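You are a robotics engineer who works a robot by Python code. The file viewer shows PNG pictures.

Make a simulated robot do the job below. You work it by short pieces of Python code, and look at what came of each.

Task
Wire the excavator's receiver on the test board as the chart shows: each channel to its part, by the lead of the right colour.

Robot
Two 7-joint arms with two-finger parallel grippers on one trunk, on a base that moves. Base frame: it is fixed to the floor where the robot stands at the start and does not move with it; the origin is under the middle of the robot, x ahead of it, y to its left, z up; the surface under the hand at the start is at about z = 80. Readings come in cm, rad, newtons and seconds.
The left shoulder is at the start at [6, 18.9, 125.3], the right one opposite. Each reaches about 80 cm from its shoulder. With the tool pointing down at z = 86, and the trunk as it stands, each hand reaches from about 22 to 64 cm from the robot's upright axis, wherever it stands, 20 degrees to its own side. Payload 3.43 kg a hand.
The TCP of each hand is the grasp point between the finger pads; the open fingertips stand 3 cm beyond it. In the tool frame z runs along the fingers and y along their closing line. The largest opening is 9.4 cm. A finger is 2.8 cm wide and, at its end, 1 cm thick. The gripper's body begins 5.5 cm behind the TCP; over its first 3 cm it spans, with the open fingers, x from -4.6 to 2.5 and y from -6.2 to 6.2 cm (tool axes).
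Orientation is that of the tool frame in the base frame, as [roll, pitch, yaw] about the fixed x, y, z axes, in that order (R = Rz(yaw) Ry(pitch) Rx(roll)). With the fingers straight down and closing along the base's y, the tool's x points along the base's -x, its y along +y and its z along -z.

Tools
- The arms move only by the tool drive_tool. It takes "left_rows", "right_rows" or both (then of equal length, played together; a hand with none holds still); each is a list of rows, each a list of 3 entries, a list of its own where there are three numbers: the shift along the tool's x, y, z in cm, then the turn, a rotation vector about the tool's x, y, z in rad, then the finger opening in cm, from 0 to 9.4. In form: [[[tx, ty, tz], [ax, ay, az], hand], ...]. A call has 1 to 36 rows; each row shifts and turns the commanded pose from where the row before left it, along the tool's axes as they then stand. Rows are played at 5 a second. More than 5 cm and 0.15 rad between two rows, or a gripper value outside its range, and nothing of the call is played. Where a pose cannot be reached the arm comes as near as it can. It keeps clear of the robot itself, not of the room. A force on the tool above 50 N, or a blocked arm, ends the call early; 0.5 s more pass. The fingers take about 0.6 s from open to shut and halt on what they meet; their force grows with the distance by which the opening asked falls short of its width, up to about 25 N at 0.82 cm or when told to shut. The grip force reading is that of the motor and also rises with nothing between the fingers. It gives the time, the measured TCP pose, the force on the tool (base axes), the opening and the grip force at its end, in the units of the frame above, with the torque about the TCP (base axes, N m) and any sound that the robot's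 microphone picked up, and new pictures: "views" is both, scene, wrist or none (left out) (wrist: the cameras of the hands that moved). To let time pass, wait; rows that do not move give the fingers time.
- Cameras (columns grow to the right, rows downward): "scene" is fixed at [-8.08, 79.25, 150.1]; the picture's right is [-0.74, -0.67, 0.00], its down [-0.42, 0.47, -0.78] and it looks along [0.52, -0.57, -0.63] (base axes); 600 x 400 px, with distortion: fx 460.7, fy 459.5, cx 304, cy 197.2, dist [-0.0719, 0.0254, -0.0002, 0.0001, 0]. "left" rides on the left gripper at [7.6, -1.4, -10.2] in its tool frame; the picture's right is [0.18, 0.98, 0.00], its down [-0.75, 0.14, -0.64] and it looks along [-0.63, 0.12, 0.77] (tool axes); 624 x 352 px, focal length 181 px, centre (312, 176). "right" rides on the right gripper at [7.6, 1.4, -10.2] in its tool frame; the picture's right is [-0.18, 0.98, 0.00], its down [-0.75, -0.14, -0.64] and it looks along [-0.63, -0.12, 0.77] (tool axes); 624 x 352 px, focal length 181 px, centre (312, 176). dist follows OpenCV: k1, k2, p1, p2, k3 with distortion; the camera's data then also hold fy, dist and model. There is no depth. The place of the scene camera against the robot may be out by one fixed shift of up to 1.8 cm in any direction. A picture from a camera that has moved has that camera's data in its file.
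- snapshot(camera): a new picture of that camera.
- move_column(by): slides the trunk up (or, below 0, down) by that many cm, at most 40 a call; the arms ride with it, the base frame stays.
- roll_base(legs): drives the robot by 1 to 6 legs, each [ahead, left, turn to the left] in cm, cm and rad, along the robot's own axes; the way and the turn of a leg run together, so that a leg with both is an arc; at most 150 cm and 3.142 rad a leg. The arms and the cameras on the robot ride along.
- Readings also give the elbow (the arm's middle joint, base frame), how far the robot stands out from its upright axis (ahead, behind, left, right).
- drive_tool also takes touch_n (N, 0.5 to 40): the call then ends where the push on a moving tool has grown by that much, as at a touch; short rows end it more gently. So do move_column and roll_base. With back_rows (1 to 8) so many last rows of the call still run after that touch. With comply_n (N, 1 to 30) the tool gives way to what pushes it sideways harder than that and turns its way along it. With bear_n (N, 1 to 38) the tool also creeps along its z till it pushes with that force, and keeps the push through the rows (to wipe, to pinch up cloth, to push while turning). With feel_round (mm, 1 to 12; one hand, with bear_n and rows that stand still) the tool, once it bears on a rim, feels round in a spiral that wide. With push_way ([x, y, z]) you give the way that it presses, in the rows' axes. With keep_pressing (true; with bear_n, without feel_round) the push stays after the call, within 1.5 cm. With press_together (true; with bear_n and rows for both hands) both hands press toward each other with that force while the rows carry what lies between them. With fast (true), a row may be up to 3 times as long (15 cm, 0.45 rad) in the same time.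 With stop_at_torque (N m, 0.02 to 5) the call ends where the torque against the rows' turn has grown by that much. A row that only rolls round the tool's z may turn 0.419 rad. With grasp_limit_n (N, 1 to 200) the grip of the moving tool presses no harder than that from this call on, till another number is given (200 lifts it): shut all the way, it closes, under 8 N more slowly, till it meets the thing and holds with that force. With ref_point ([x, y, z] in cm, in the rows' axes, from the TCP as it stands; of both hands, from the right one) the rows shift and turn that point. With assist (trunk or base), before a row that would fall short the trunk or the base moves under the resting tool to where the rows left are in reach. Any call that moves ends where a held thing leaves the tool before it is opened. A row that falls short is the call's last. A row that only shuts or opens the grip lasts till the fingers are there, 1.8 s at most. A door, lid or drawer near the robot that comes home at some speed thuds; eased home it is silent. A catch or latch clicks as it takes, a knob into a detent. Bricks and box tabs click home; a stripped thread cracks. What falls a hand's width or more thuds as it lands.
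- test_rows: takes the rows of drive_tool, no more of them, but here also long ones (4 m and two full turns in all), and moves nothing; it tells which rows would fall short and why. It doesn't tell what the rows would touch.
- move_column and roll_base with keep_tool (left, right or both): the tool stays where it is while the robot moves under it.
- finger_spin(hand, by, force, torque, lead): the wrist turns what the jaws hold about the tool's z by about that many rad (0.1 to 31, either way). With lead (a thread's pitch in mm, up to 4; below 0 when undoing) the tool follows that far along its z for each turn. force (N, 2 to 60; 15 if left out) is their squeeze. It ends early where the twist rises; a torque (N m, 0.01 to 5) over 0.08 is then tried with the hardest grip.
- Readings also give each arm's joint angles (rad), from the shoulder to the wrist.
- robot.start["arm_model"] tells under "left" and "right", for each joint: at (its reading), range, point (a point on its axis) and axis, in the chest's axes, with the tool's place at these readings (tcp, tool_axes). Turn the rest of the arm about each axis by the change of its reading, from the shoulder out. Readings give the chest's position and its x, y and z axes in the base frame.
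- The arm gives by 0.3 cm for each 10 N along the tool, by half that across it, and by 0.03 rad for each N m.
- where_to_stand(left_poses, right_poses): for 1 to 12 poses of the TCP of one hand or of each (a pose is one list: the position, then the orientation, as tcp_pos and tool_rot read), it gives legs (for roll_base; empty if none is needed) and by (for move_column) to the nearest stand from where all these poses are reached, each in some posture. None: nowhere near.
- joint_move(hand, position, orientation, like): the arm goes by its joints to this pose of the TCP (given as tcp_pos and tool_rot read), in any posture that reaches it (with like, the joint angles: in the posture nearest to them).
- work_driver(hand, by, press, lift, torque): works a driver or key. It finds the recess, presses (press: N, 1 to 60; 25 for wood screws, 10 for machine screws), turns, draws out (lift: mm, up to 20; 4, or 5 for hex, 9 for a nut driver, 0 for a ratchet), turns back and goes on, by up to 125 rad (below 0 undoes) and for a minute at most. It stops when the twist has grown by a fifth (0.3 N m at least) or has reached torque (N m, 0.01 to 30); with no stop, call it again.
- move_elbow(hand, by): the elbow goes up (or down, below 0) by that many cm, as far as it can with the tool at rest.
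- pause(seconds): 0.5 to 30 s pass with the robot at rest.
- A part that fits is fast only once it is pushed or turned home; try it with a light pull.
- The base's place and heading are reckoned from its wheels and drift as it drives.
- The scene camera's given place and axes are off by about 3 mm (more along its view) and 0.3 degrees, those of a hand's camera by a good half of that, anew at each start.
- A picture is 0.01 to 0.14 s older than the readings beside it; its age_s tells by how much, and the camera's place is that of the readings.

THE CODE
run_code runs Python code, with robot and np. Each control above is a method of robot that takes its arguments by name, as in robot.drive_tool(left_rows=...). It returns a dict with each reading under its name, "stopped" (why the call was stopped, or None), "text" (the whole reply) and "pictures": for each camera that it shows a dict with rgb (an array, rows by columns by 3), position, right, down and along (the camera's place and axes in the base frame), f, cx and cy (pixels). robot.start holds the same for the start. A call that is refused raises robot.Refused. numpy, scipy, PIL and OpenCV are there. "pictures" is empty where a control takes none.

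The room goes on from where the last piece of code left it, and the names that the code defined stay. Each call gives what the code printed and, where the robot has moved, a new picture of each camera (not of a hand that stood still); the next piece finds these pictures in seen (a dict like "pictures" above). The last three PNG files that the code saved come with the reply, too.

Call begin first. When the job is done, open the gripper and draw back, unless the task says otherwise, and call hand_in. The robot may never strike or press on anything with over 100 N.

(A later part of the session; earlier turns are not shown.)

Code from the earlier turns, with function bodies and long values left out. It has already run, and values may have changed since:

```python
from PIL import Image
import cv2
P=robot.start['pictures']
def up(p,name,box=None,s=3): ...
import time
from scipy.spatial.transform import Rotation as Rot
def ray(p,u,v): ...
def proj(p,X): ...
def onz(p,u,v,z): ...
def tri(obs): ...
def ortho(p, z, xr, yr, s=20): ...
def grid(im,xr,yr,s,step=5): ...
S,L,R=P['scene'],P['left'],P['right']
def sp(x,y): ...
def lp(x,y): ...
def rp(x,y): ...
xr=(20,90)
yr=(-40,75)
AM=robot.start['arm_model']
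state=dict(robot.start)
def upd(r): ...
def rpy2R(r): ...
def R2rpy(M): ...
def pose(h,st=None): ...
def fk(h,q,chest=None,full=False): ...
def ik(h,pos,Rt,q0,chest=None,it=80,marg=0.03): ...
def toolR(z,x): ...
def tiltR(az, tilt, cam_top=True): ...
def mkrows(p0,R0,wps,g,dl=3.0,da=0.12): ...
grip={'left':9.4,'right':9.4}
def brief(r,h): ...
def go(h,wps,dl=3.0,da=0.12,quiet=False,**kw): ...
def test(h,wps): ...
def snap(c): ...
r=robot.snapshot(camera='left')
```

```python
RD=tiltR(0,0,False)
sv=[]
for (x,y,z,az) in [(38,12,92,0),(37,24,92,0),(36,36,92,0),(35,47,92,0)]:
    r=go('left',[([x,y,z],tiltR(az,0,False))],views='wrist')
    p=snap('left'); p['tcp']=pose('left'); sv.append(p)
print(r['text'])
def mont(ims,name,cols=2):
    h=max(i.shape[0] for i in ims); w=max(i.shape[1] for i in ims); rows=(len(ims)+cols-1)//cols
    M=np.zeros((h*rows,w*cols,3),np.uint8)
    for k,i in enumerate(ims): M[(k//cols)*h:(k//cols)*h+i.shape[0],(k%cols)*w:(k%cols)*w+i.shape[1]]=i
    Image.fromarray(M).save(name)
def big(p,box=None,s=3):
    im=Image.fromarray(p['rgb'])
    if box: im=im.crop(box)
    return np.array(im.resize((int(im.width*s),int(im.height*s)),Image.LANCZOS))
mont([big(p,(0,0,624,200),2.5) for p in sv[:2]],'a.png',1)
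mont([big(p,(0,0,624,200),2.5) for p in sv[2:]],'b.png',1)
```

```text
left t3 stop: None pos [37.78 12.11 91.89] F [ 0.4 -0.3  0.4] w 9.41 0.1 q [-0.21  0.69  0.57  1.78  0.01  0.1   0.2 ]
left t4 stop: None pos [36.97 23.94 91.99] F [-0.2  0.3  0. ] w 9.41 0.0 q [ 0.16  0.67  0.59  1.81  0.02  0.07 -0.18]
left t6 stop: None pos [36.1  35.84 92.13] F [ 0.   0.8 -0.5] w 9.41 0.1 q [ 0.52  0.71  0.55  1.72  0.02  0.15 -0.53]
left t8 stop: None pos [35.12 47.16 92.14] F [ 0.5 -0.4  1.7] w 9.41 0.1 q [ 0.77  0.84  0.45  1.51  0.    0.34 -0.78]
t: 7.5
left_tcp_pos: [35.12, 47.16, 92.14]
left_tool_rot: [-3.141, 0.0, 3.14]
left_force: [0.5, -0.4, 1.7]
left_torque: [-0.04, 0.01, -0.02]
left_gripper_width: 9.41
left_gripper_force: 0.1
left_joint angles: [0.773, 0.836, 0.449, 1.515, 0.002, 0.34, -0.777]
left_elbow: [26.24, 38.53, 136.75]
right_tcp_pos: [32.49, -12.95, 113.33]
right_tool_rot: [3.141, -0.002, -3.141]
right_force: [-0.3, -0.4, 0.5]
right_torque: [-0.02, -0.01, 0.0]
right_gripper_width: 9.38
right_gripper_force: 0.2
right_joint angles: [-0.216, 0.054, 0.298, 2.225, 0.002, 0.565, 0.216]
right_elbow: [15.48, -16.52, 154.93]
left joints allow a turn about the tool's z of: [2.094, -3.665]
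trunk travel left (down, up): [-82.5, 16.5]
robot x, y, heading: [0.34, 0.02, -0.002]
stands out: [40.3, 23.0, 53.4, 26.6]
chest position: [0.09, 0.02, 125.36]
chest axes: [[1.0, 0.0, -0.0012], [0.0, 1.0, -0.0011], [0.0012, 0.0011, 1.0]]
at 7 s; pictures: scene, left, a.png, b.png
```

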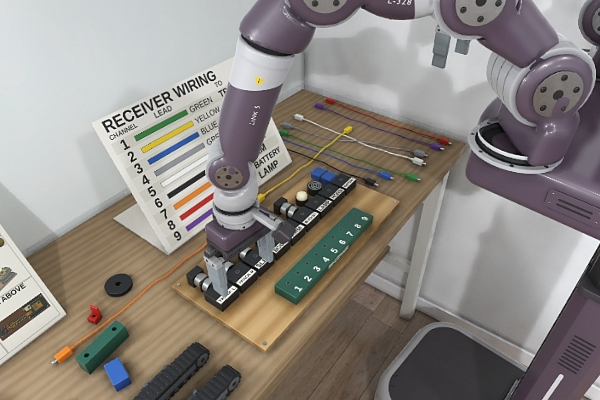

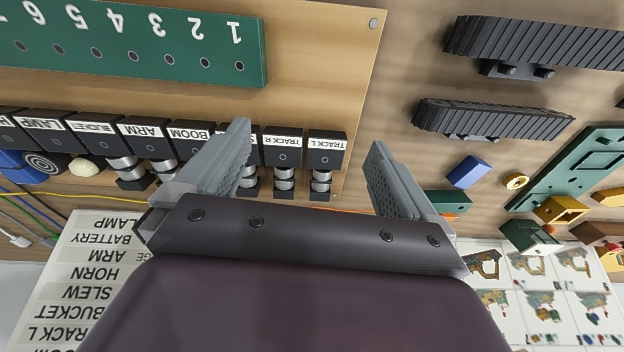

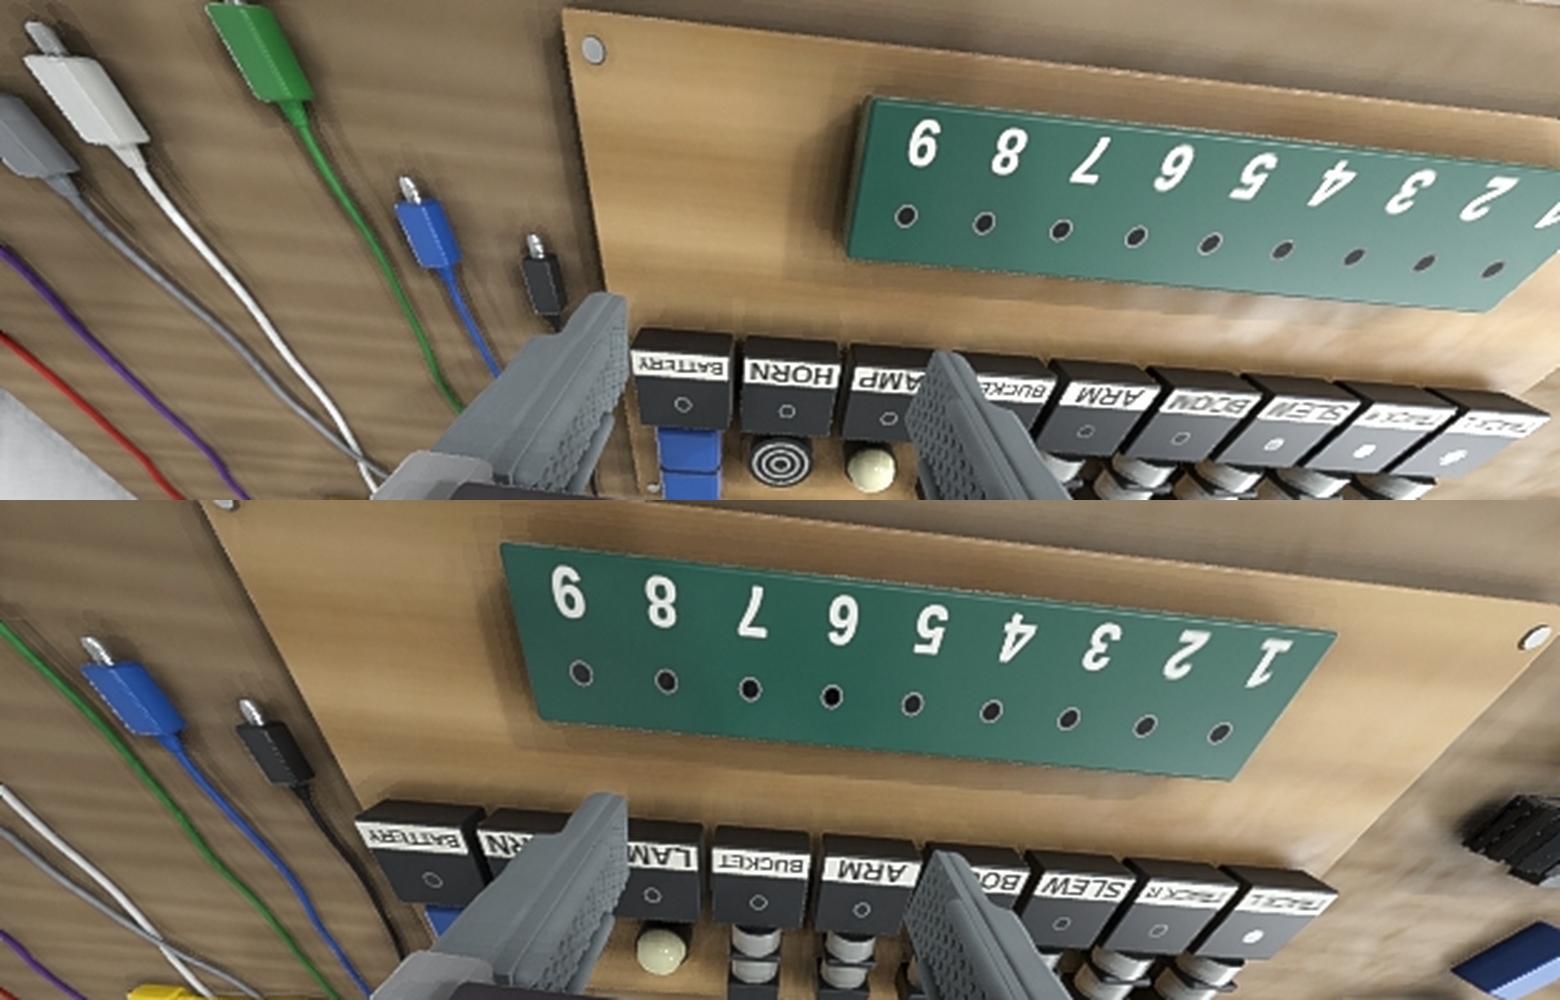

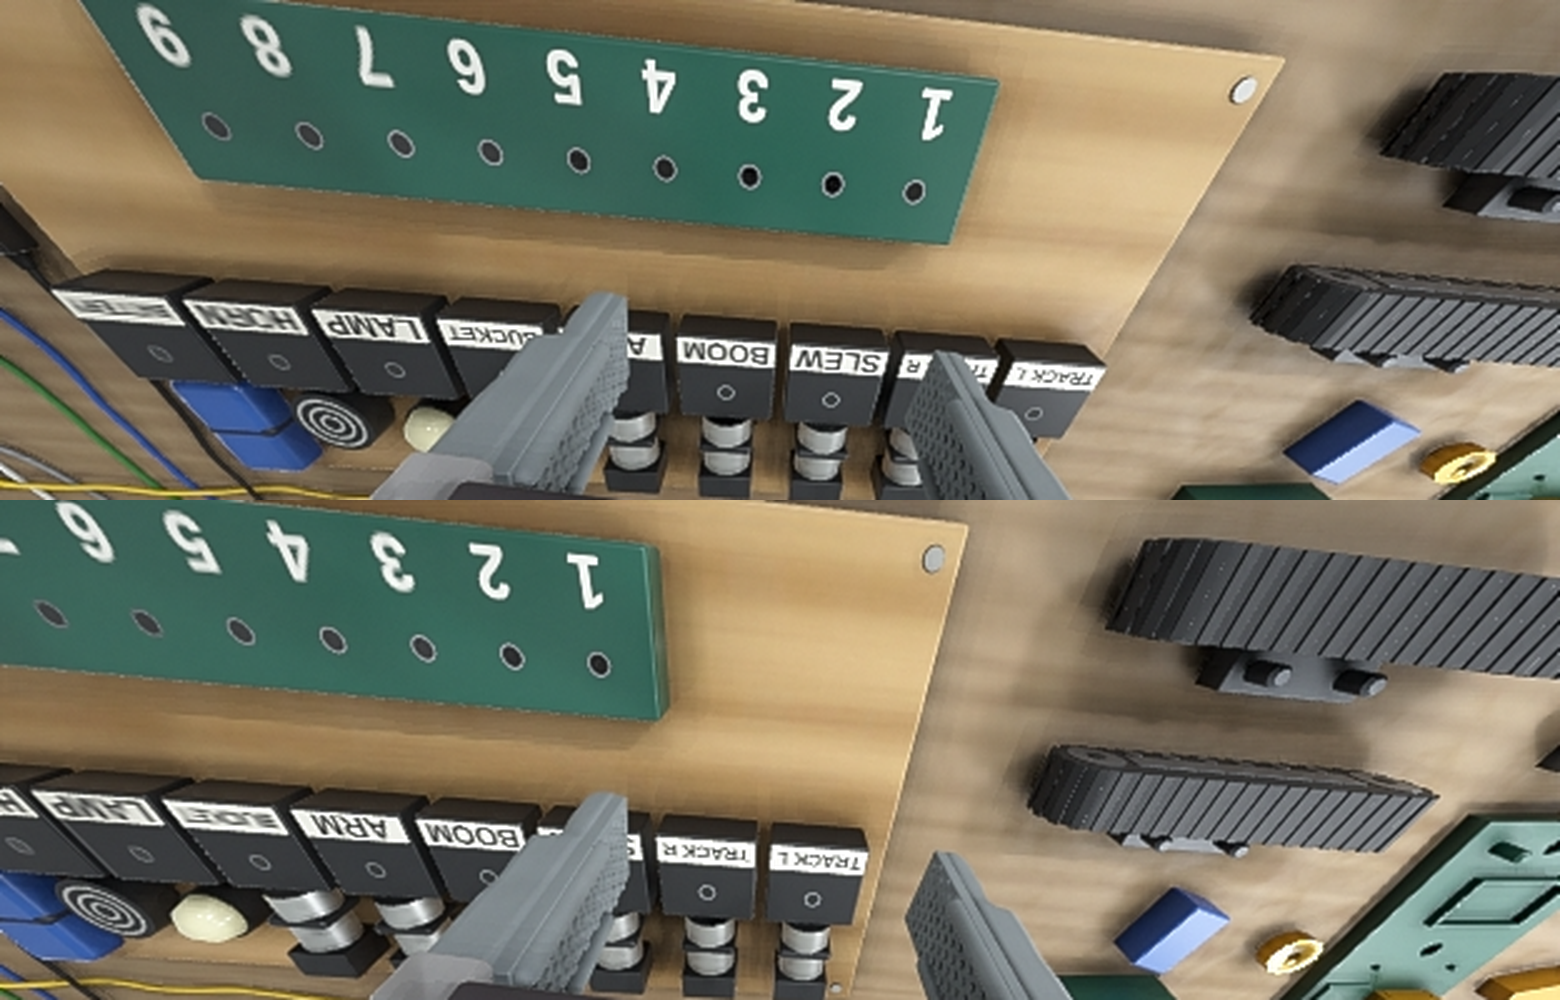

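```python
for (x,y,z,az,t) in [(36,38,94,60,0),(36,30,94,100,15),(37,22,94,-45,0),(37,30,94,-80,15),(40,26,96,0,0)]:
    r=go('left',[([x,y,z],tiltR(az,-t,False))])
    p=snap('left'); p['tcp']=pose('left'); sv.append(p)
mont([p['rgb'] for p in sv[4:]],'a.png',2)
def q2(i,x,y): return (sv[i],(x+.5)/2.5-.5,(y%500+.5)/2.5-.5)
c9=tri([q2(0,906,215),q2(1,581,673),q2(2,216,126)]); c1=tri([q2(0,1492,269),q2(1,1220,733),q2(2,914,191),q2(3,598,664)])
p9=tri([q2(0,683,404),q2(1,432,880),q2(2,160,353)]); p1=tri([q2(1,1253,936),q2(2,1034,413),q2(3,813,899)])
print(c1,c9,p1,p9,sep='\n')
```

```text
left t10 stop: None pos [35.93 37.78 93.98] F [ 0.  -0.7 -0.4] w 9.41 0.1 q [ 0.56  0.67  0.54  1.71 -0.02  0.23  0.51]
left t12 stop: None pos [36.03 30.07 94.03] F [0.2 0.6 0.1] w 9.41 0.1 q [0.52 0.59 0.67 1.7  0.78 0.36 0.47]
left t17 stop: None pos [36.86 22.07 94.11] F [-1.  -0.3  0.3] w 9.41 0.0 q [ 0.1   0.46  0.82  1.7  -0.    0.16 -0.89]
left t18 stop: None pos [36.79 30.16 93.65] F [0.4 0.1 0.6] w 9.41 0.2 q [ 0.19  0.41  1.    1.51 -0.88  0.34 -0.74]
  ERR [ 0.21 -0.16  0.35] 0.004 t: 18.3
left_tcp_pos: [36.79, 30.16, 93.65]
left_tool_rot: [3.138, -0.26, 1.745]
left_force: [0.4, 0.1, 0.6]
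left_torque: [-0.01, -0.05, 0.02]
left_gripper_width: 9.41
left_gripper_force: 0.2
left_joint angles: [0.188, 0.405, 0.998, 1.506, -0.88, 0.344, -0.737]
left_elbow: [28.08, 23.27, 139.35]
rig
left t21 stop: None pos [40.27 25.88 96.23] F [0.3 0.8 0. ] w 9.41 0.0 q [ 0.2   0.42  0.85  1.54 -0.02  0.34 -0.18]
(array([31.11, 39.94, 83.84]), [array([ 0.5, -0.4]), array([-0. ,  0.9]), array([-0.6, -0.6]), array([0.4, 0.1])])
(array([33.6 , 16.06, 83.61]), [array([ 0. , -0.3]), array([0.2, 0.9]), array([-0.3, -0.5])])
(array([39.51, 49.66, 83.79]), [array([0.1, 0.8]), array([-0.2, -0.5]), array([ 0.1, -0.3])])
(array([43.93,  8.19, 83.59]), [array([-0. , -0.4]), array([0.1, 0.5]), array([-0.1, -0. ])])
at 21 s; pictures: scene, left, a.png
```

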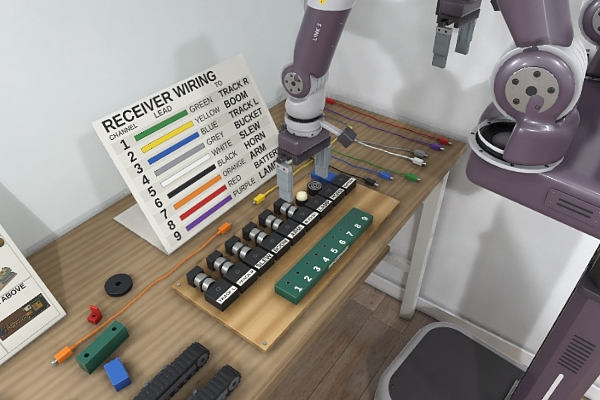

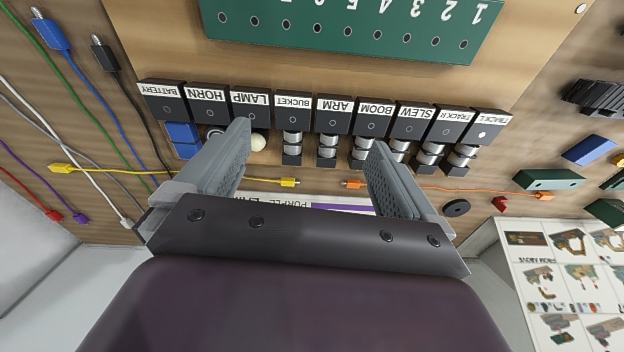

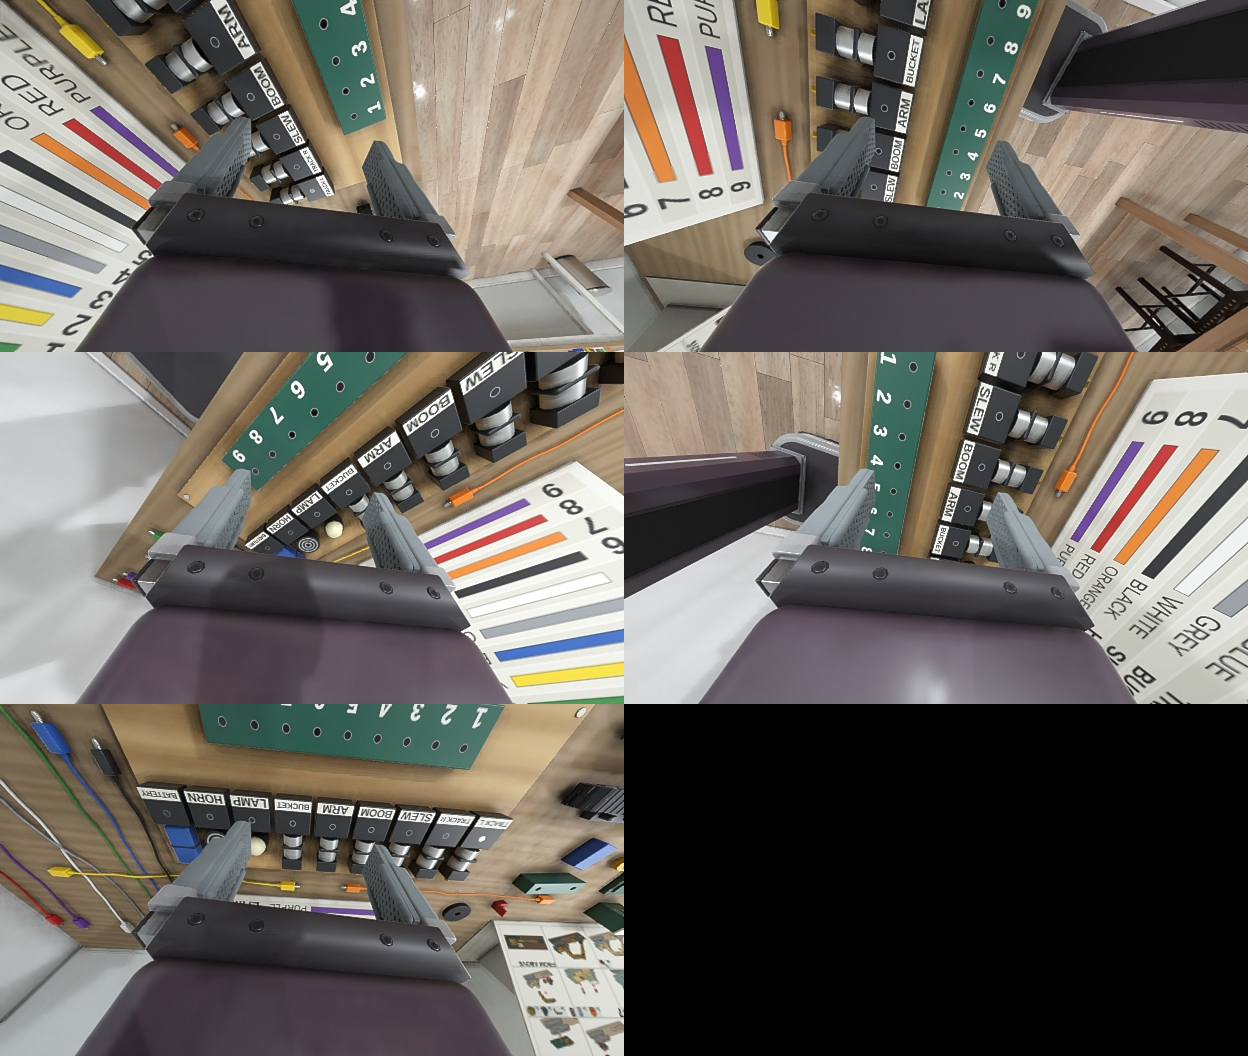

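```python
from scipy.optimize import least_squares
from scipy import ndimage as ndi
def sockets(b):
    # b: cx,cy,z,ang,pitchC,pitchP,dP,offP,zP
    u=np.array([np.cos(b[3]),np.sin(b[3]),0]); v=np.array([-np.sin(b[3]),np.cos(b[3]),0]); c=np.array(b[:3])
    C=[c+v*b[4]*(4-i) for i in range(9)]; Pp=[c+u*b[6]+v*(b[7]+b[5]*(4-i))+[0,0,b[8]] for i in range(9)]
    return np.array(C+Pp)
b0=np.array([32.35,28.0,83.7,np.radians(6),3.0,5.2,9.3,0,0])
def patch(p,X,half=1.0,s=40):
    g=np.arange(-half,half+1e-6,1/s); Xg,Yg=np.meshgrid(g,g,indexing='ij')
    W=np.stack([X[0]+Xg,X[1]+Yg,np.full_like(Xg,X[2])],-1); uv=proj(p,W).astype(np.float32)
    if uv.min()<0 or uv[...,0].max()>p['rgb'].shape[1]-1 or uv[...,1].max()>p['rgb'].shape[0]-1: return None
    return cv2.remap(p['rgb'],uv[...,0],uv[...,1],cv2.INTER_CUBIC)
def findsock(p,X,kind,half=1.0,s=40):
    pa=patch(p,X,half,s)
    if pa is None: return None
    n=22; g=np.arange(-n,n+1)/s; rr=np.hypot(*np.meshgrid(g,g))
    if kind=='C':
        im=pa[...,1].astype(np.float32); T=-1/(1+np.exp((rr-0.29)/0.04))+0.5*np.exp(-((rr-0.38)/0.07)**2)
    else:
        im=pa.mean(-1).astype(np.float32); T=np.exp(-((rr-0.37)/0.09)**2)-0.15/(1+np.exp((rr-0.29)/0.04))
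    m=cv2.matchTemplate(im,T.astype(np.float32),cv2.TM_CCOEFF_NORMED)
    i,j=np.unravel_index(m.argmax(),m.shape)
    Y=np.array([X[0]-half+(i+n)/s,X[1]-half+(j+n)/s,X[2]])
    return proj(p,Y),m.max(),Y
def detect_all(pics,b,thr=0.75):
    obs=[]
    for k,p in enumerate(pics):
        for i,X in enumerate(sockets(b)):
            if (X-p['position'])@p['along']<5: continue
            f=findsock(p,X,'C' if i<9 else 'P')
            if f and f[1]>thr: obs.append((k,i,f[0],f[1],f[2]-X))
    return obs
obs=detect_all(sv,b0); print(len(obs))
def corr(p,c):
    M=np.stack([p['right'],p['down'],p['along']],1)
    q=dict(p); M2=M@Rot.from_rotvec(c[3:6]).as_matrix()
    q['position']=np.array(p['position'])+M@c[:3]; q['right'],q['down'],q['along']=M2.T
    return q
def res(x):
    Sx=sockets(x[:9]); ps=[corr(p,x[9:15]) for p in sv]
    e=np.concatenate([proj(ps[k],Sx[i])-uv for k,i,uv,_,_ in obs])
    return np.r_[e,x[9:12]/0.2*0.5,x[12:15]/0.004*0.5]
o=least_squares(res,np.r_[b0,np.zeros(6)],loss='soft_l1',f_scale=0.5)
np.set_printoptions(precision=3)
print(o.x, np.degrees(o.x[3]), np.sqrt(np.mean(o.fun**2)))
e=o.fun[:-6].reshape(-1,2)
for k in range(len(sv)):
    m=np.array([a[0]==k for a in obs]); print(k,m.sum(),e[m].mean(0),e[m].std(0))
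B=o.x[:9]; CAL={'left':o.x[9:15],'right':np.zeros(6)}
print(sockets(B))
np.set_printoptions(precision=2)
p=corr(sv[0],CAL['left'])
xr=(30,46);yr=(-20,4)
Image.fromarray(grid(ortho(p,81.4,xr,yr,60),xr,yr,60,1)).save('a.png')
```

```text
109
[32.558 28.189 83.204  0.103  3.004  5.204  9.39  -0.028  0.038  0.104 -0.309  0.532 -0.007  0.001 -0.   ] 5.920994181005094 0.6451772057427049
0 14 [ 0.162 -0.359] [0.41  0.163]
1 15 [-0.13   1.007] [0.169 0.197]
2 14 [-1.021 -0.605] [0.64  0.248]
3 11 [0.613 0.101] [0.213 0.177]
4 8 [-0.053 -0.167] [0.289 0.187]
5 9 [ 0.026 -0.341] [0.177 0.199]
6 11 [-0.235 -0.429] [0.174 0.221]
7 11 [-0.297  0.092] [0.308 0.153]
8 16 [0.711 1.058] [0.242 0.319]
[[31.318 40.142 83.204]
 [31.628 37.154 83.204]
 [31.938 34.165 83.204]
 [32.248 31.177 83.204]
 [32.558 28.189 83.204]
 [32.868 25.2   83.204]
 [33.178 22.212 83.204]
 [33.487 19.223 83.204]
 [33.797 16.235 83.204]
 [39.753 49.836 83.242]
 [40.29  44.66  83.242]
 [40.827 39.483 83.242]
 [41.364 34.306 83.242]
 [41.9   29.13  83.242]
 [42.437 23.953 83.242]
 [42.974 18.776 83.242]
 [43.511 13.599 83.242]
 [44.048  8.423 83.242]]
at 21 s; pictures: a.png
```

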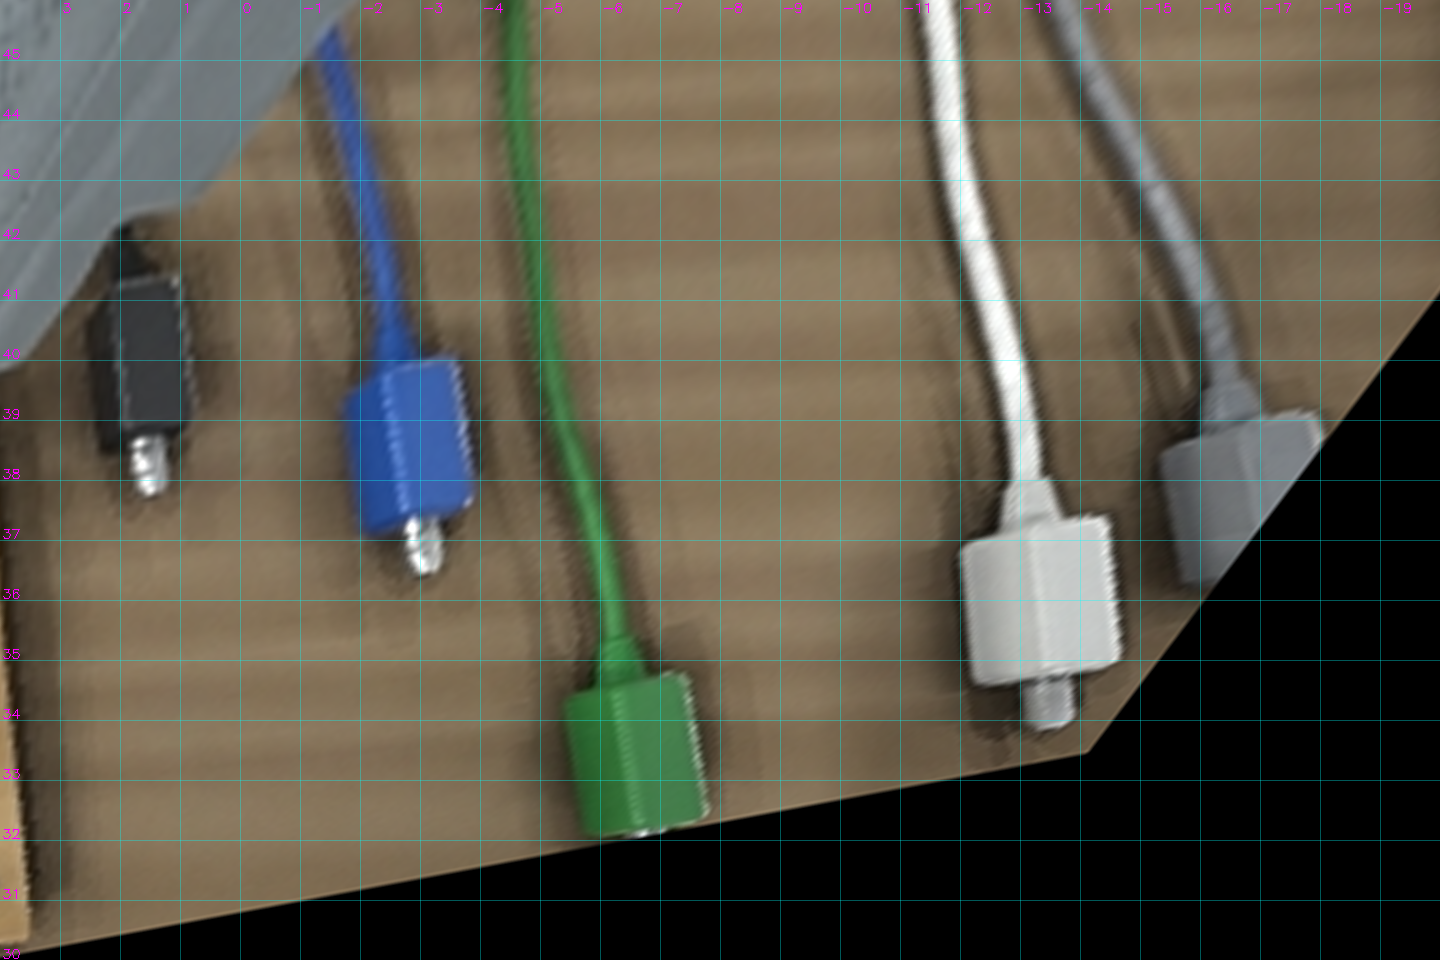

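```python
t0=time.time()
go('left',[([38,45,108],tiltR(0,0,False))])
svr=[]
for (x,y,z,az,t) in [(39,8,95,0,0),(37,18,94,20,0),(37,20,96,90,10),(38,14,95,-35,0),(42,-8,94,0,0),(42,-20,94,0,0),(52,-14,98,0,0)]:
    r=go('right',[([x,y,z],tiltR(az,t,False))])
    p=snap('right'); p['tcp']=pose('right'); svr.append(p)
print(time.time()-t0)
mont([p['rgb'] for p in svr],'a.png',2)
obsr=detect_all(svr[:5],B); print(len(obsr))
def res2(x):
    Sx=sockets(x[:9]); ps=[corr(p,x[9:15]) for p in sv]; pr=[corr(p,x[15:21]) for p in svr]
    e=np.concatenate([proj(ps[k],Sx[i])-uv for k,i,uv,_,_ in obs]+[proj(pr[k],Sx[i])-uv for k,i,uv,_,_ in obsr])
    return np.r_[e,x[9:12]/0.2*1.5,x[12:15]/0.004*1.5,x[15:18]/0.2*1.5,x[18:21]/0.004*1.5]
o=least_squares(res2,np.r_[B,CAL['left'],np.zeros(6)],loss='soft_l1',f_scale=1)
np.set_printoptions(precision=3); print(o.x); np.set_printoptions(precision=2)
e=o.fun[:-12].reshape(-1,2)[len(obs):]
for k in range(5):
    m=np.array([a[0]==k for a in obsr]); print(k,m.sum(),e[m].mean(0),e[m].std(0))
```

```text
left t24 stop: None pos [ 38.39  45.03 107.84] F [-0.6  0.6 -0.1] w 9.41 0.0 q [ 0.68  0.36  0.61  1.43  0.01  0.74 -0.69]
  ERR [-0.39 -0.03  0.16] 0.006 t: 23.5
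left_tcp_pos: [38.39, 45.03, 107.84]
left_tool_rot: [-3.136, -0.001, -3.141]
left_force: [-0.6, 0.6, -0.1]
left_torque: [0.04, 0.01, 0.0]
left_gripper_width: 9.41
left_gripper_force: 0.0
left_joint angles: [0.682, 0.363, 0.613, 1.431, 0.005, 0.737, -0.686]
left_elbow: [22.37, 32.05, 146.14]

right t26 stop: None pos [38.92  7.81 95.17] F [0.1 0.  0.8] w 9.38 0.1 q [-0.68  0.83  0.34  1.53  0.    0.43  0.68]
right t28 stop: None pos [37.07 18.29 94.06] F [-1.1 -1.3 -1.1] w 9.38 0.1 q [-0.87  1.03  0.24  1.26 -0.    0.61  0.53]
right t30 stop: None pos [37.33 19.72 95.93] F [-0.1 -0.2 -0.4] w 9.38 0.1 q [-0.84  0.92  0.32  1.31  0.26  0.46 -0.95]
  ERR [-0.33  0.28  0.07] 0.007 t: 30.4
left_tcp_pos: [38.4, 45.03, 107.82]
left_tool_rot: [-3.138, -0.001, -3.141]
left_force: [-0.1, 0.2, -0.4]
left_torque: [-0.01, 0.0, 0.0]
left_gripper_width: 9.41
left_gripper_force: 0.0
left_joint angles: [0.681, 0.358, 0.614, 1.436, 0.003, 0.733, -0.682]
left_elbow: [22.0, 32.01, 146.27]
ri
right t34 stop: None pos [37.68 14.17 95.05] F [0.8 0.1 1. ] w 9.38 0.2 q [-0.81  0.92  0.3   1.37 -0.    0.55  1.43]
right t37 stop: None pos [42.   -8.15 93.62] F [-0.7  0.8 -0.3] w 9.38 0.0 q [-0.29  0.73  0.48  1.65  0.02  0.26  0.27]
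  ERR [0.   0.15 0.38] 0.007 t: 36.6
left_tcp_pos: [38.37, 45.06, 107.82]
left_tool_rot: [-3.136, -0.001, -3.141]
left_force: [0.6, 0.1, -0.1]
left_torque: [-0.03, -0.01, 0.03]
left_gripper_width: 9.41
left_gripper_force: 0.1
left_joint angles: [0.682, 0.36, 0.614, 1.435, 0.005, 0.735, -0.686]
left_elbow: [22.0, 32.01, 146.27]

right t38 stop: None pos [ 41.79 -20.07  94.33] F [-0.3  0.7  0.5] w 9.38 0.0 q [ 0.03  0.69  0.5   1.72  0.01  0.23 -0.04]
right t39 stop: None pos [ 52.17 -13.69  97.86] F [ 0.8 -0.2 -0.6] w 9.38 0.2 q [-0.11  0.87  0.3   1.37  0.    0.6   0.11]
16.197349071502686
40
[32.6   28.185 83.175  0.104  3.007  5.208  9.396 -0.034 -0.012  0.096 -0.193  0.619 -0.001  0.001  0.     0.095 -0.244  0.091  0.     0.004 -0.004]
0 8 [-0.13 -0.7 ] [0.19 0.22]
1 13 [-0.43 -0.38] [0.22 0.15]
2 10 [1.12 0.81] [0.16 0.21]
3 6 [-0.14  0.05] [0.19 0.3 ]
4 3 [0.05 1.35] [0.23 0.11]
at 39 s; pictures: scene, right, left, a.png
```

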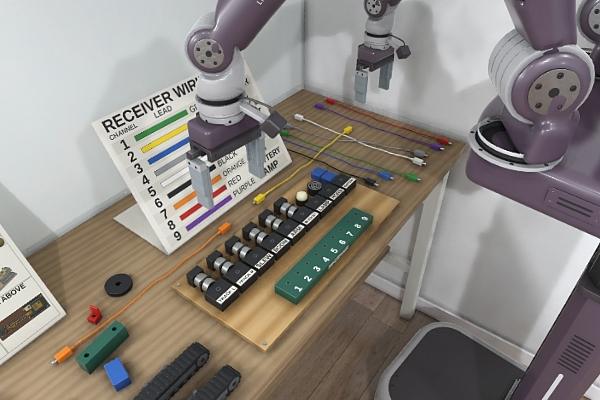

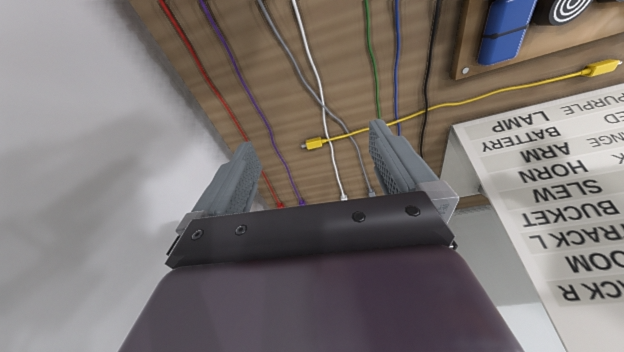

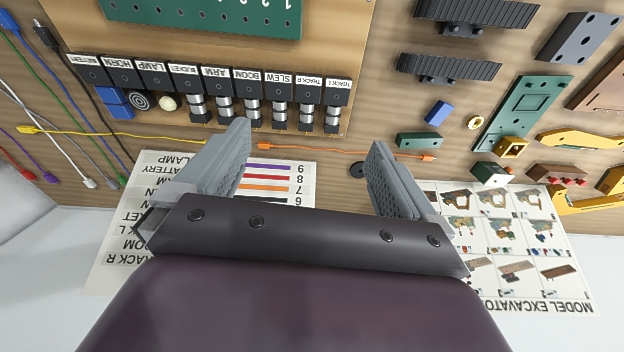

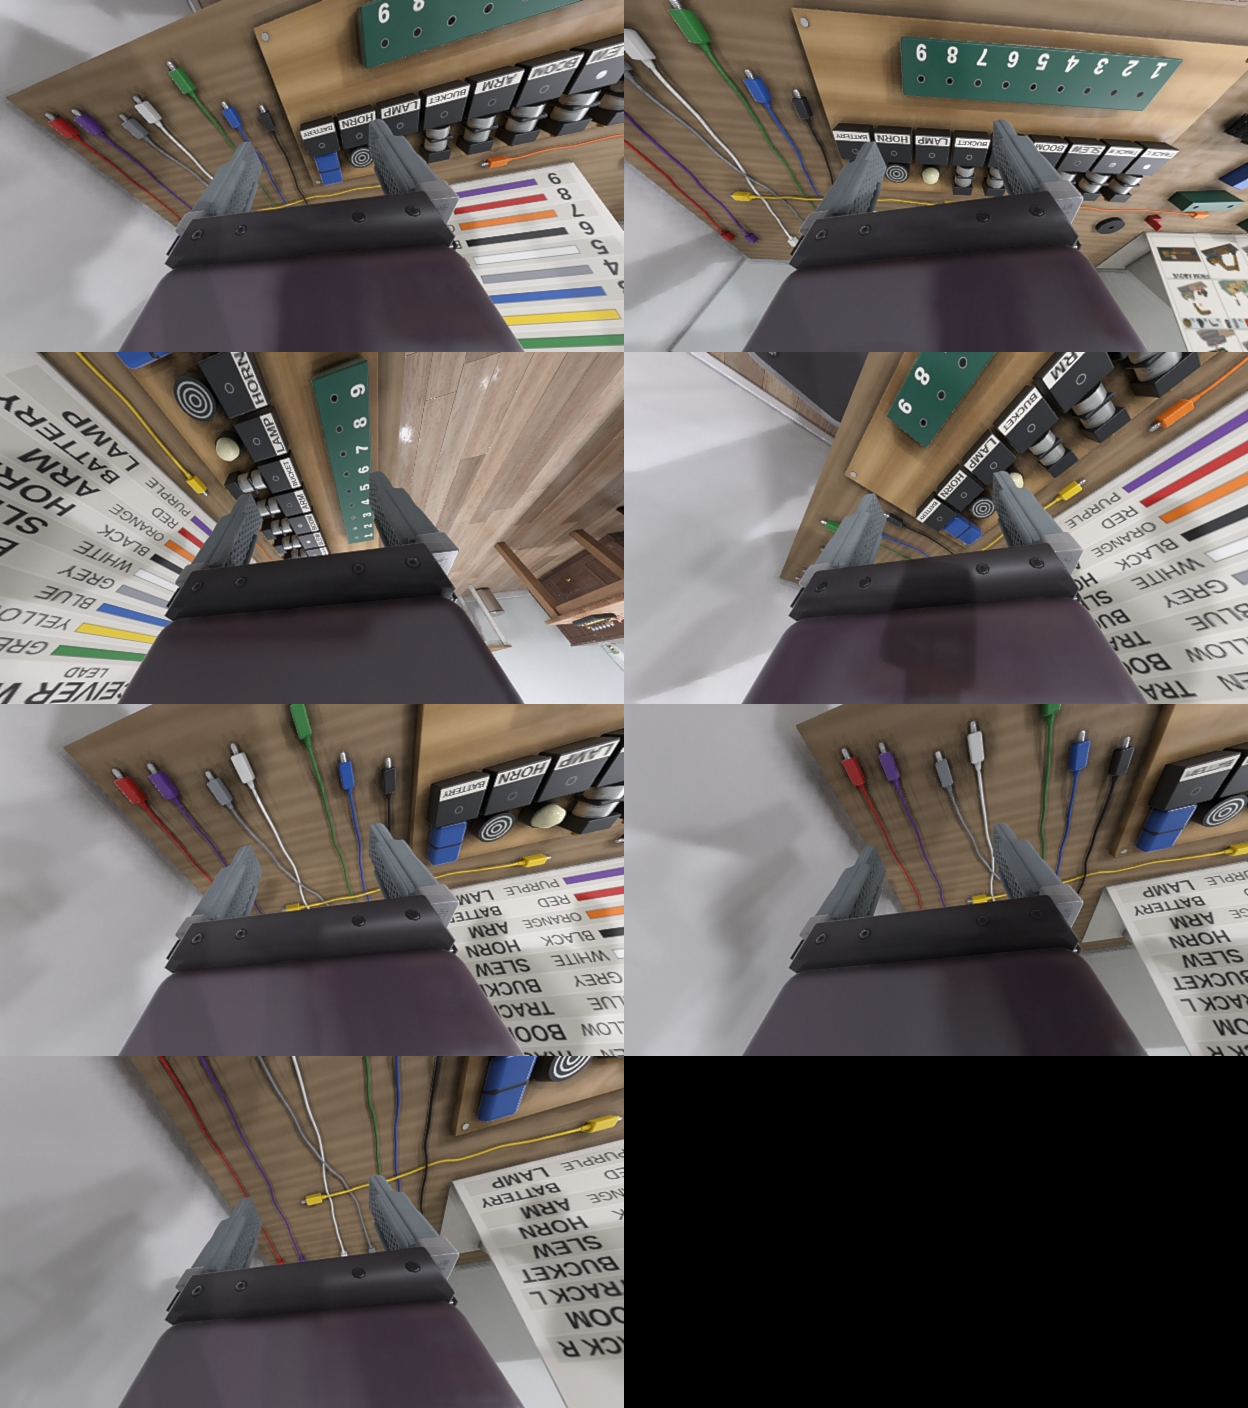

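```python
B=o.x[:9].copy(); CAL={'left':o.x[9:15].copy(),'right':o.x[15:21].copy()}
SK=sockets(B)
def vis_shift(p,ob):
    def f(x):
        q=dict(p); q['position']=p['position']+x[:3]
        M=Rot.from_rotvec(x[3:]).as_matrix()
        for a in('right','down','along'): q[a]=M@p[a]
        return np.r_[np.concatenate([proj(q,SK[i])-uv for i,uv in ob]),x[3:]/0.003*0.2]
    return least_squares(f,np.zeros(6)).x
tl=[(38,12,92),(37,24,92),(36,36,92),(35,47,92),(36,38,94),(36,30,94),(37,22,94),(37,30,94),(40,26,96)]
cum=np.zeros(3)
for k,p in enumerate(sv):
    cum+=p['tcp'][0]-tl[k]
    x=vis_shift(corr(p,CAL['left']),[(a[1],a[2]) for a in obs if a[0]==k])
    print(k,'meas-cmd',cum,'meas-visual',-x[:3],x[3:]*1000)
xr=(30,82);yr=(-34,8)
mont([grid(ortho(corr(svr[k],CAL['right']),80.3,xr,yr,20),xr,yr,20,2) for k in (5,6)],'a.png',2)
```

```text
0 meas-cmd [-0.22  0.11 -0.11] meas-visual [-0.02 -0.1   0.02] [-2.81  1.7   0.75]
1 meas-cmd [-0.25  0.05 -0.12] meas-visual [-0.1  -0.02 -0.11] [-1.74  1.54  0.31]
2 meas-cmd [-0.15 -0.11  0.01] meas-visual [ 0.05  0.02 -0.04] [-2.54  0.8   1.17]
3 meas-cmd [-0.03  0.05  0.15] meas-visual [-0.03 -0.13  0.04] [-3.11  1.94  0.27]
4 meas-cmd [-0.1  -0.17  0.13] meas-visual [-0.05  0.03 -0.07] [-1.32  2.13 -1.06]
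5 meas-cmd [-0.07 -0.1   0.16] meas-visual [-0.05  0.11 -0.05] [ 2.06 -0.47 -0.37]
6 meas-cmd [-0.21 -0.03  0.27] meas-visual [ 0.03 -0.04  0.01] [-1.76  0.19  1.61]
7 meas-cmd [-0.42  0.13 -0.08] meas-visual [-0.03 -0.01  0.06] [-0.86  1.05  2.37]
8 meas-cmd [-0.15  0.01  0.15] meas-visual [-0.16 -0.12 -0.06] [-0.84  3.1  -1.17]
at 39 s; pictures: a.png
```

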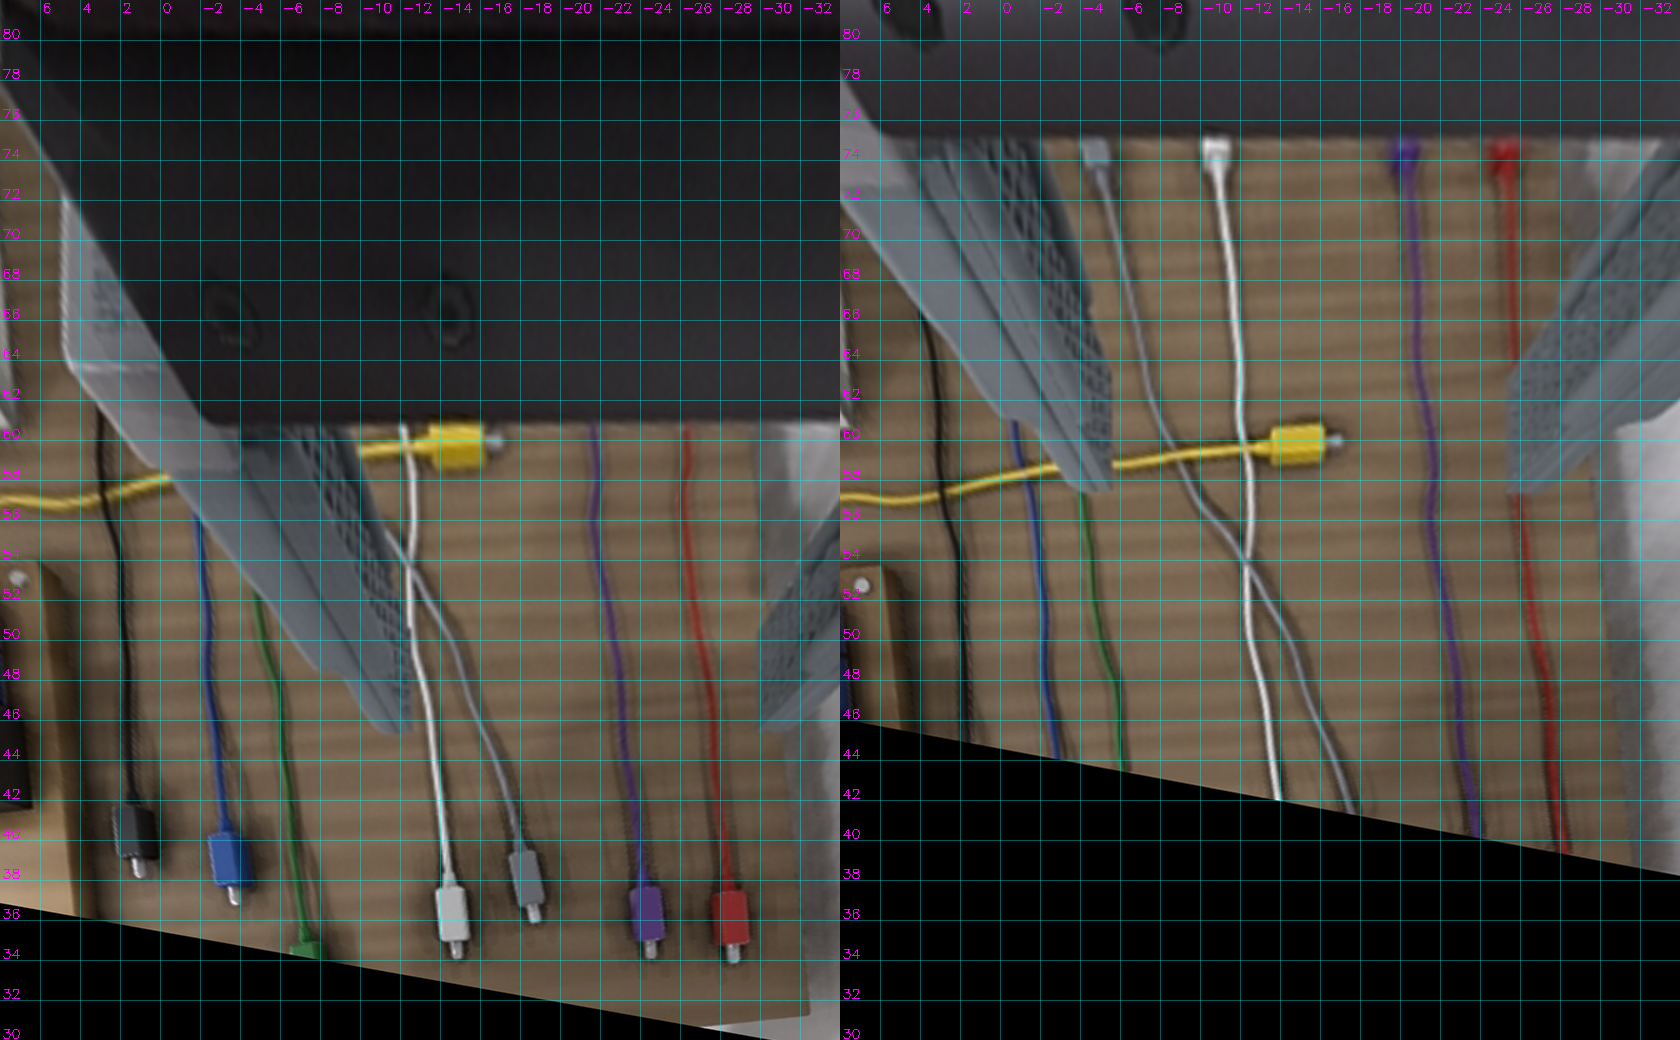

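```python
def go(h,wps,dl=3.0,da=0.12,quiet=False,**kw):
    p0,R0=pose(h)
    rows=mkrows(p0,R0,wps,grip[h],dl,da)
    while rows:
        ch,rows=rows[:36],rows[36:]
        r=upd(robot.drive_tool(**{h+'_rows':ch},**kw)); grip[h]=ch[-1][2]
        if r['stopped']: break
    err=np.array(wps[-1][0])-pose(h)[0]; ea=np.linalg.norm(Rot.from_matrix(pose(h)[1].T@wps[-1][1]).as_rotvec())
    if not quiet or r['stopped']: brief(r,h)
    if not r['stopped'] and (np.linalg.norm(err)>0.7 or ea>0.04): print('  ERR',err,round(ea,3),[l for l in r['text'].split('\n') if not l.startswith(('left_','right_','chest','trunk','robot x','stands','t:'))])
    extra(r)
    return r
def extra(r):
    ex=[l for l in r['text'].split('\n') if l and not l.startswith(('left_','right_','chest','trunk','robot x','stands','t:','left joints','right joints','stopped'))]
    if ex: print('   >>',ex)
def rel(h,d,g=None,**kw):
    p,Rr=pose(h); return go(h,[(p+np.array(d,float),Rr,g)],**kw)
def setgrip(h,g,n=1,**kw):
    r=upd(robot.drive_tool(**{h+'_rows':[[[0,0,0],[0,0,0],g]]*n},**kw)); grip[h]=g; brief(r,h); extra(r); return r
def cam(h):
    p=snap(h)
    if h in CAL: p=corr(p,CAL[h])
    if h!='scene': p['tcp']=pose(h)
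    return p
r=upd(robot.move_column(by=-6)); brief(r,'right')
go('right',[([55.6,-21.6,88],tiltR(3,0,False),2.4)])
go('right',[([55.6,-21.6,84.2],tiltR(3,0,False))])
p=cam('right'); up(p,'a.png',(200,40,424,220),6)
```

```text
right t41 stop: None pos [ 52.23 -13.9   91.99] F [ 0.1 -0.3 -0.2] w 9.38 0.0 q [-0.11  0.87  0.29  1.38  0.    0.59  0.11]
right t42 stop: None pos [ 55.81 -21.5   87.67] F [-0.3  0.  -0.1] w 2.46 0.0 q [ 0.06  1.09  0.23  1.17  0.01  0.66 -0.12]
right t43 stop: None pos [ 55.34 -21.64  84.16] F [ 1.1  0.1 -0.7] w 2.46 0.1 q [ 0.06  1.17  0.24  1.11 -0.01  0.62 -0.11]
at 43 s; pictures: scene, right, left, a.png
```

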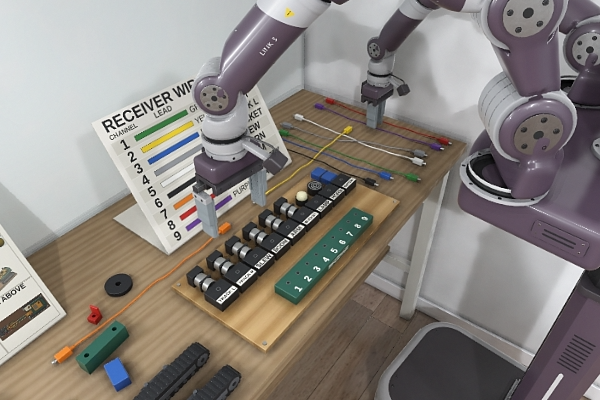

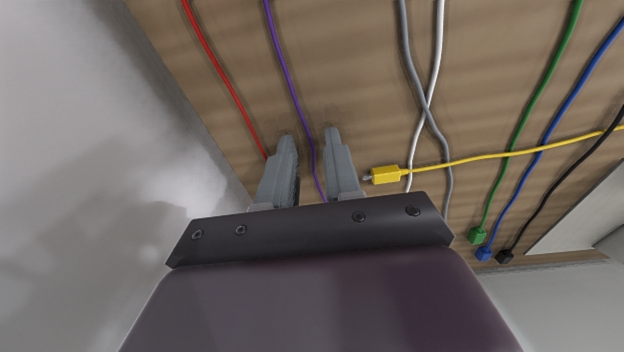

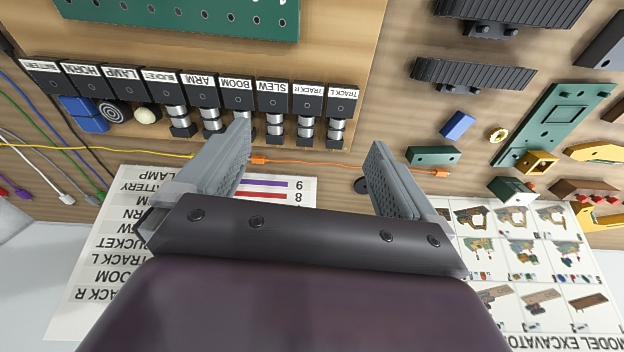

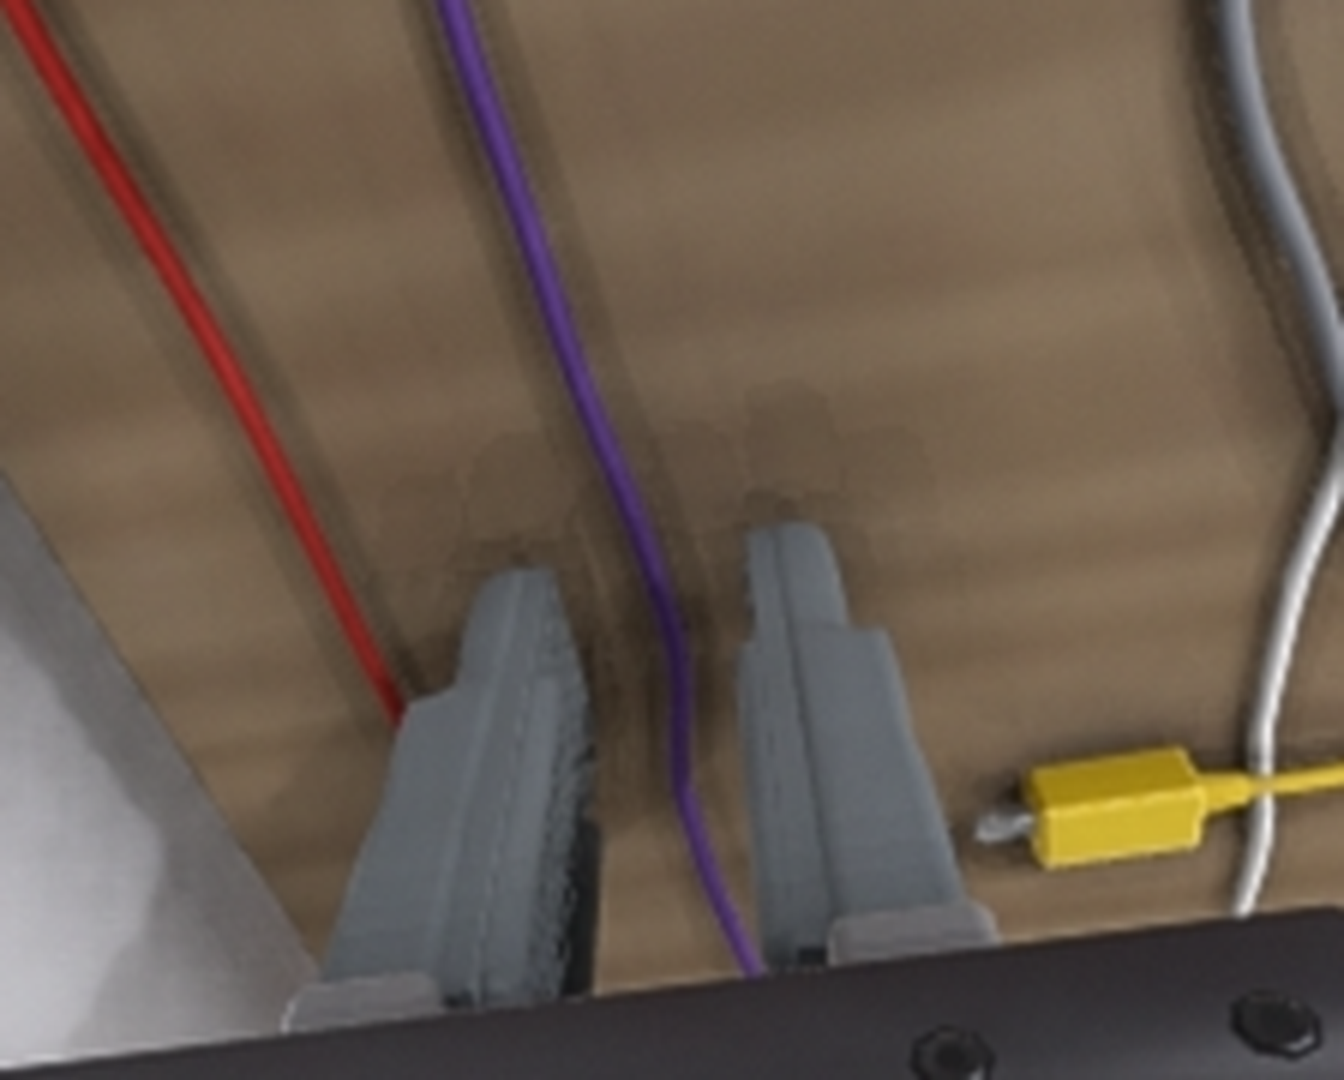

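```python
r=rel('right',[0,0,-2],dl=0.2,touch_n=3)
print(r['text'][:200])
r=rel('right',[0,0,0.1])
setgrip('right',0,2)
r=rel('right',[0,0,5],dl=1.5)
p=cam('right'); up(p,'a.png',(200,0,424,220),5)
```

```text
right t45 stop: stopped in row 9 (right hand): the force on the tool changed by as much as was asked; the commanded pose now lies on the row's line, as far along as the tool got pos [ 55.37 -21.65  82.98] F [-0.7 -0.4  0.5] w 2.46 0.2 q [ 0.06  1.2   0.24  1.1  -0.01  0.6  -0.11]
t: 45.3
left_tcp_pos: [38.27, 45.06, 101.86]
left_tool_rot: [-3.138, -0.001, -3.141]
left_force: [0.1, 0.1, 0.6]
left_torque: [0.0, -0.03, 0.03]
left_gripper_width: 9.41
left_gripper_force: 0.0
left_j
right t46 stop: None pos [ 55.27 -21.61  83.14] F [ 0.2  0.8 -0.1] w 2.46 0.0 q [ 0.06  1.19  0.24  1.1  -0.01  0.6  -0.11]
right t47 stop: None pos [ 55.26 -21.58  83.15] F [ 1.3 -0.1  1. ] w 0.26 25.3 q [ 0.05  1.19  0.24  1.1  -0.01  0.6  -0.1 ]
right t48 stop: None pos [ 55.16 -21.68  88.04] F [ 0.1 -0.5  0.5] w 0.26 25.1 q [ 0.06  1.06  0.25  1.19 -0.01  0.65 -0.1 ]
at 49 s; pictures: scene, right, a.png
```

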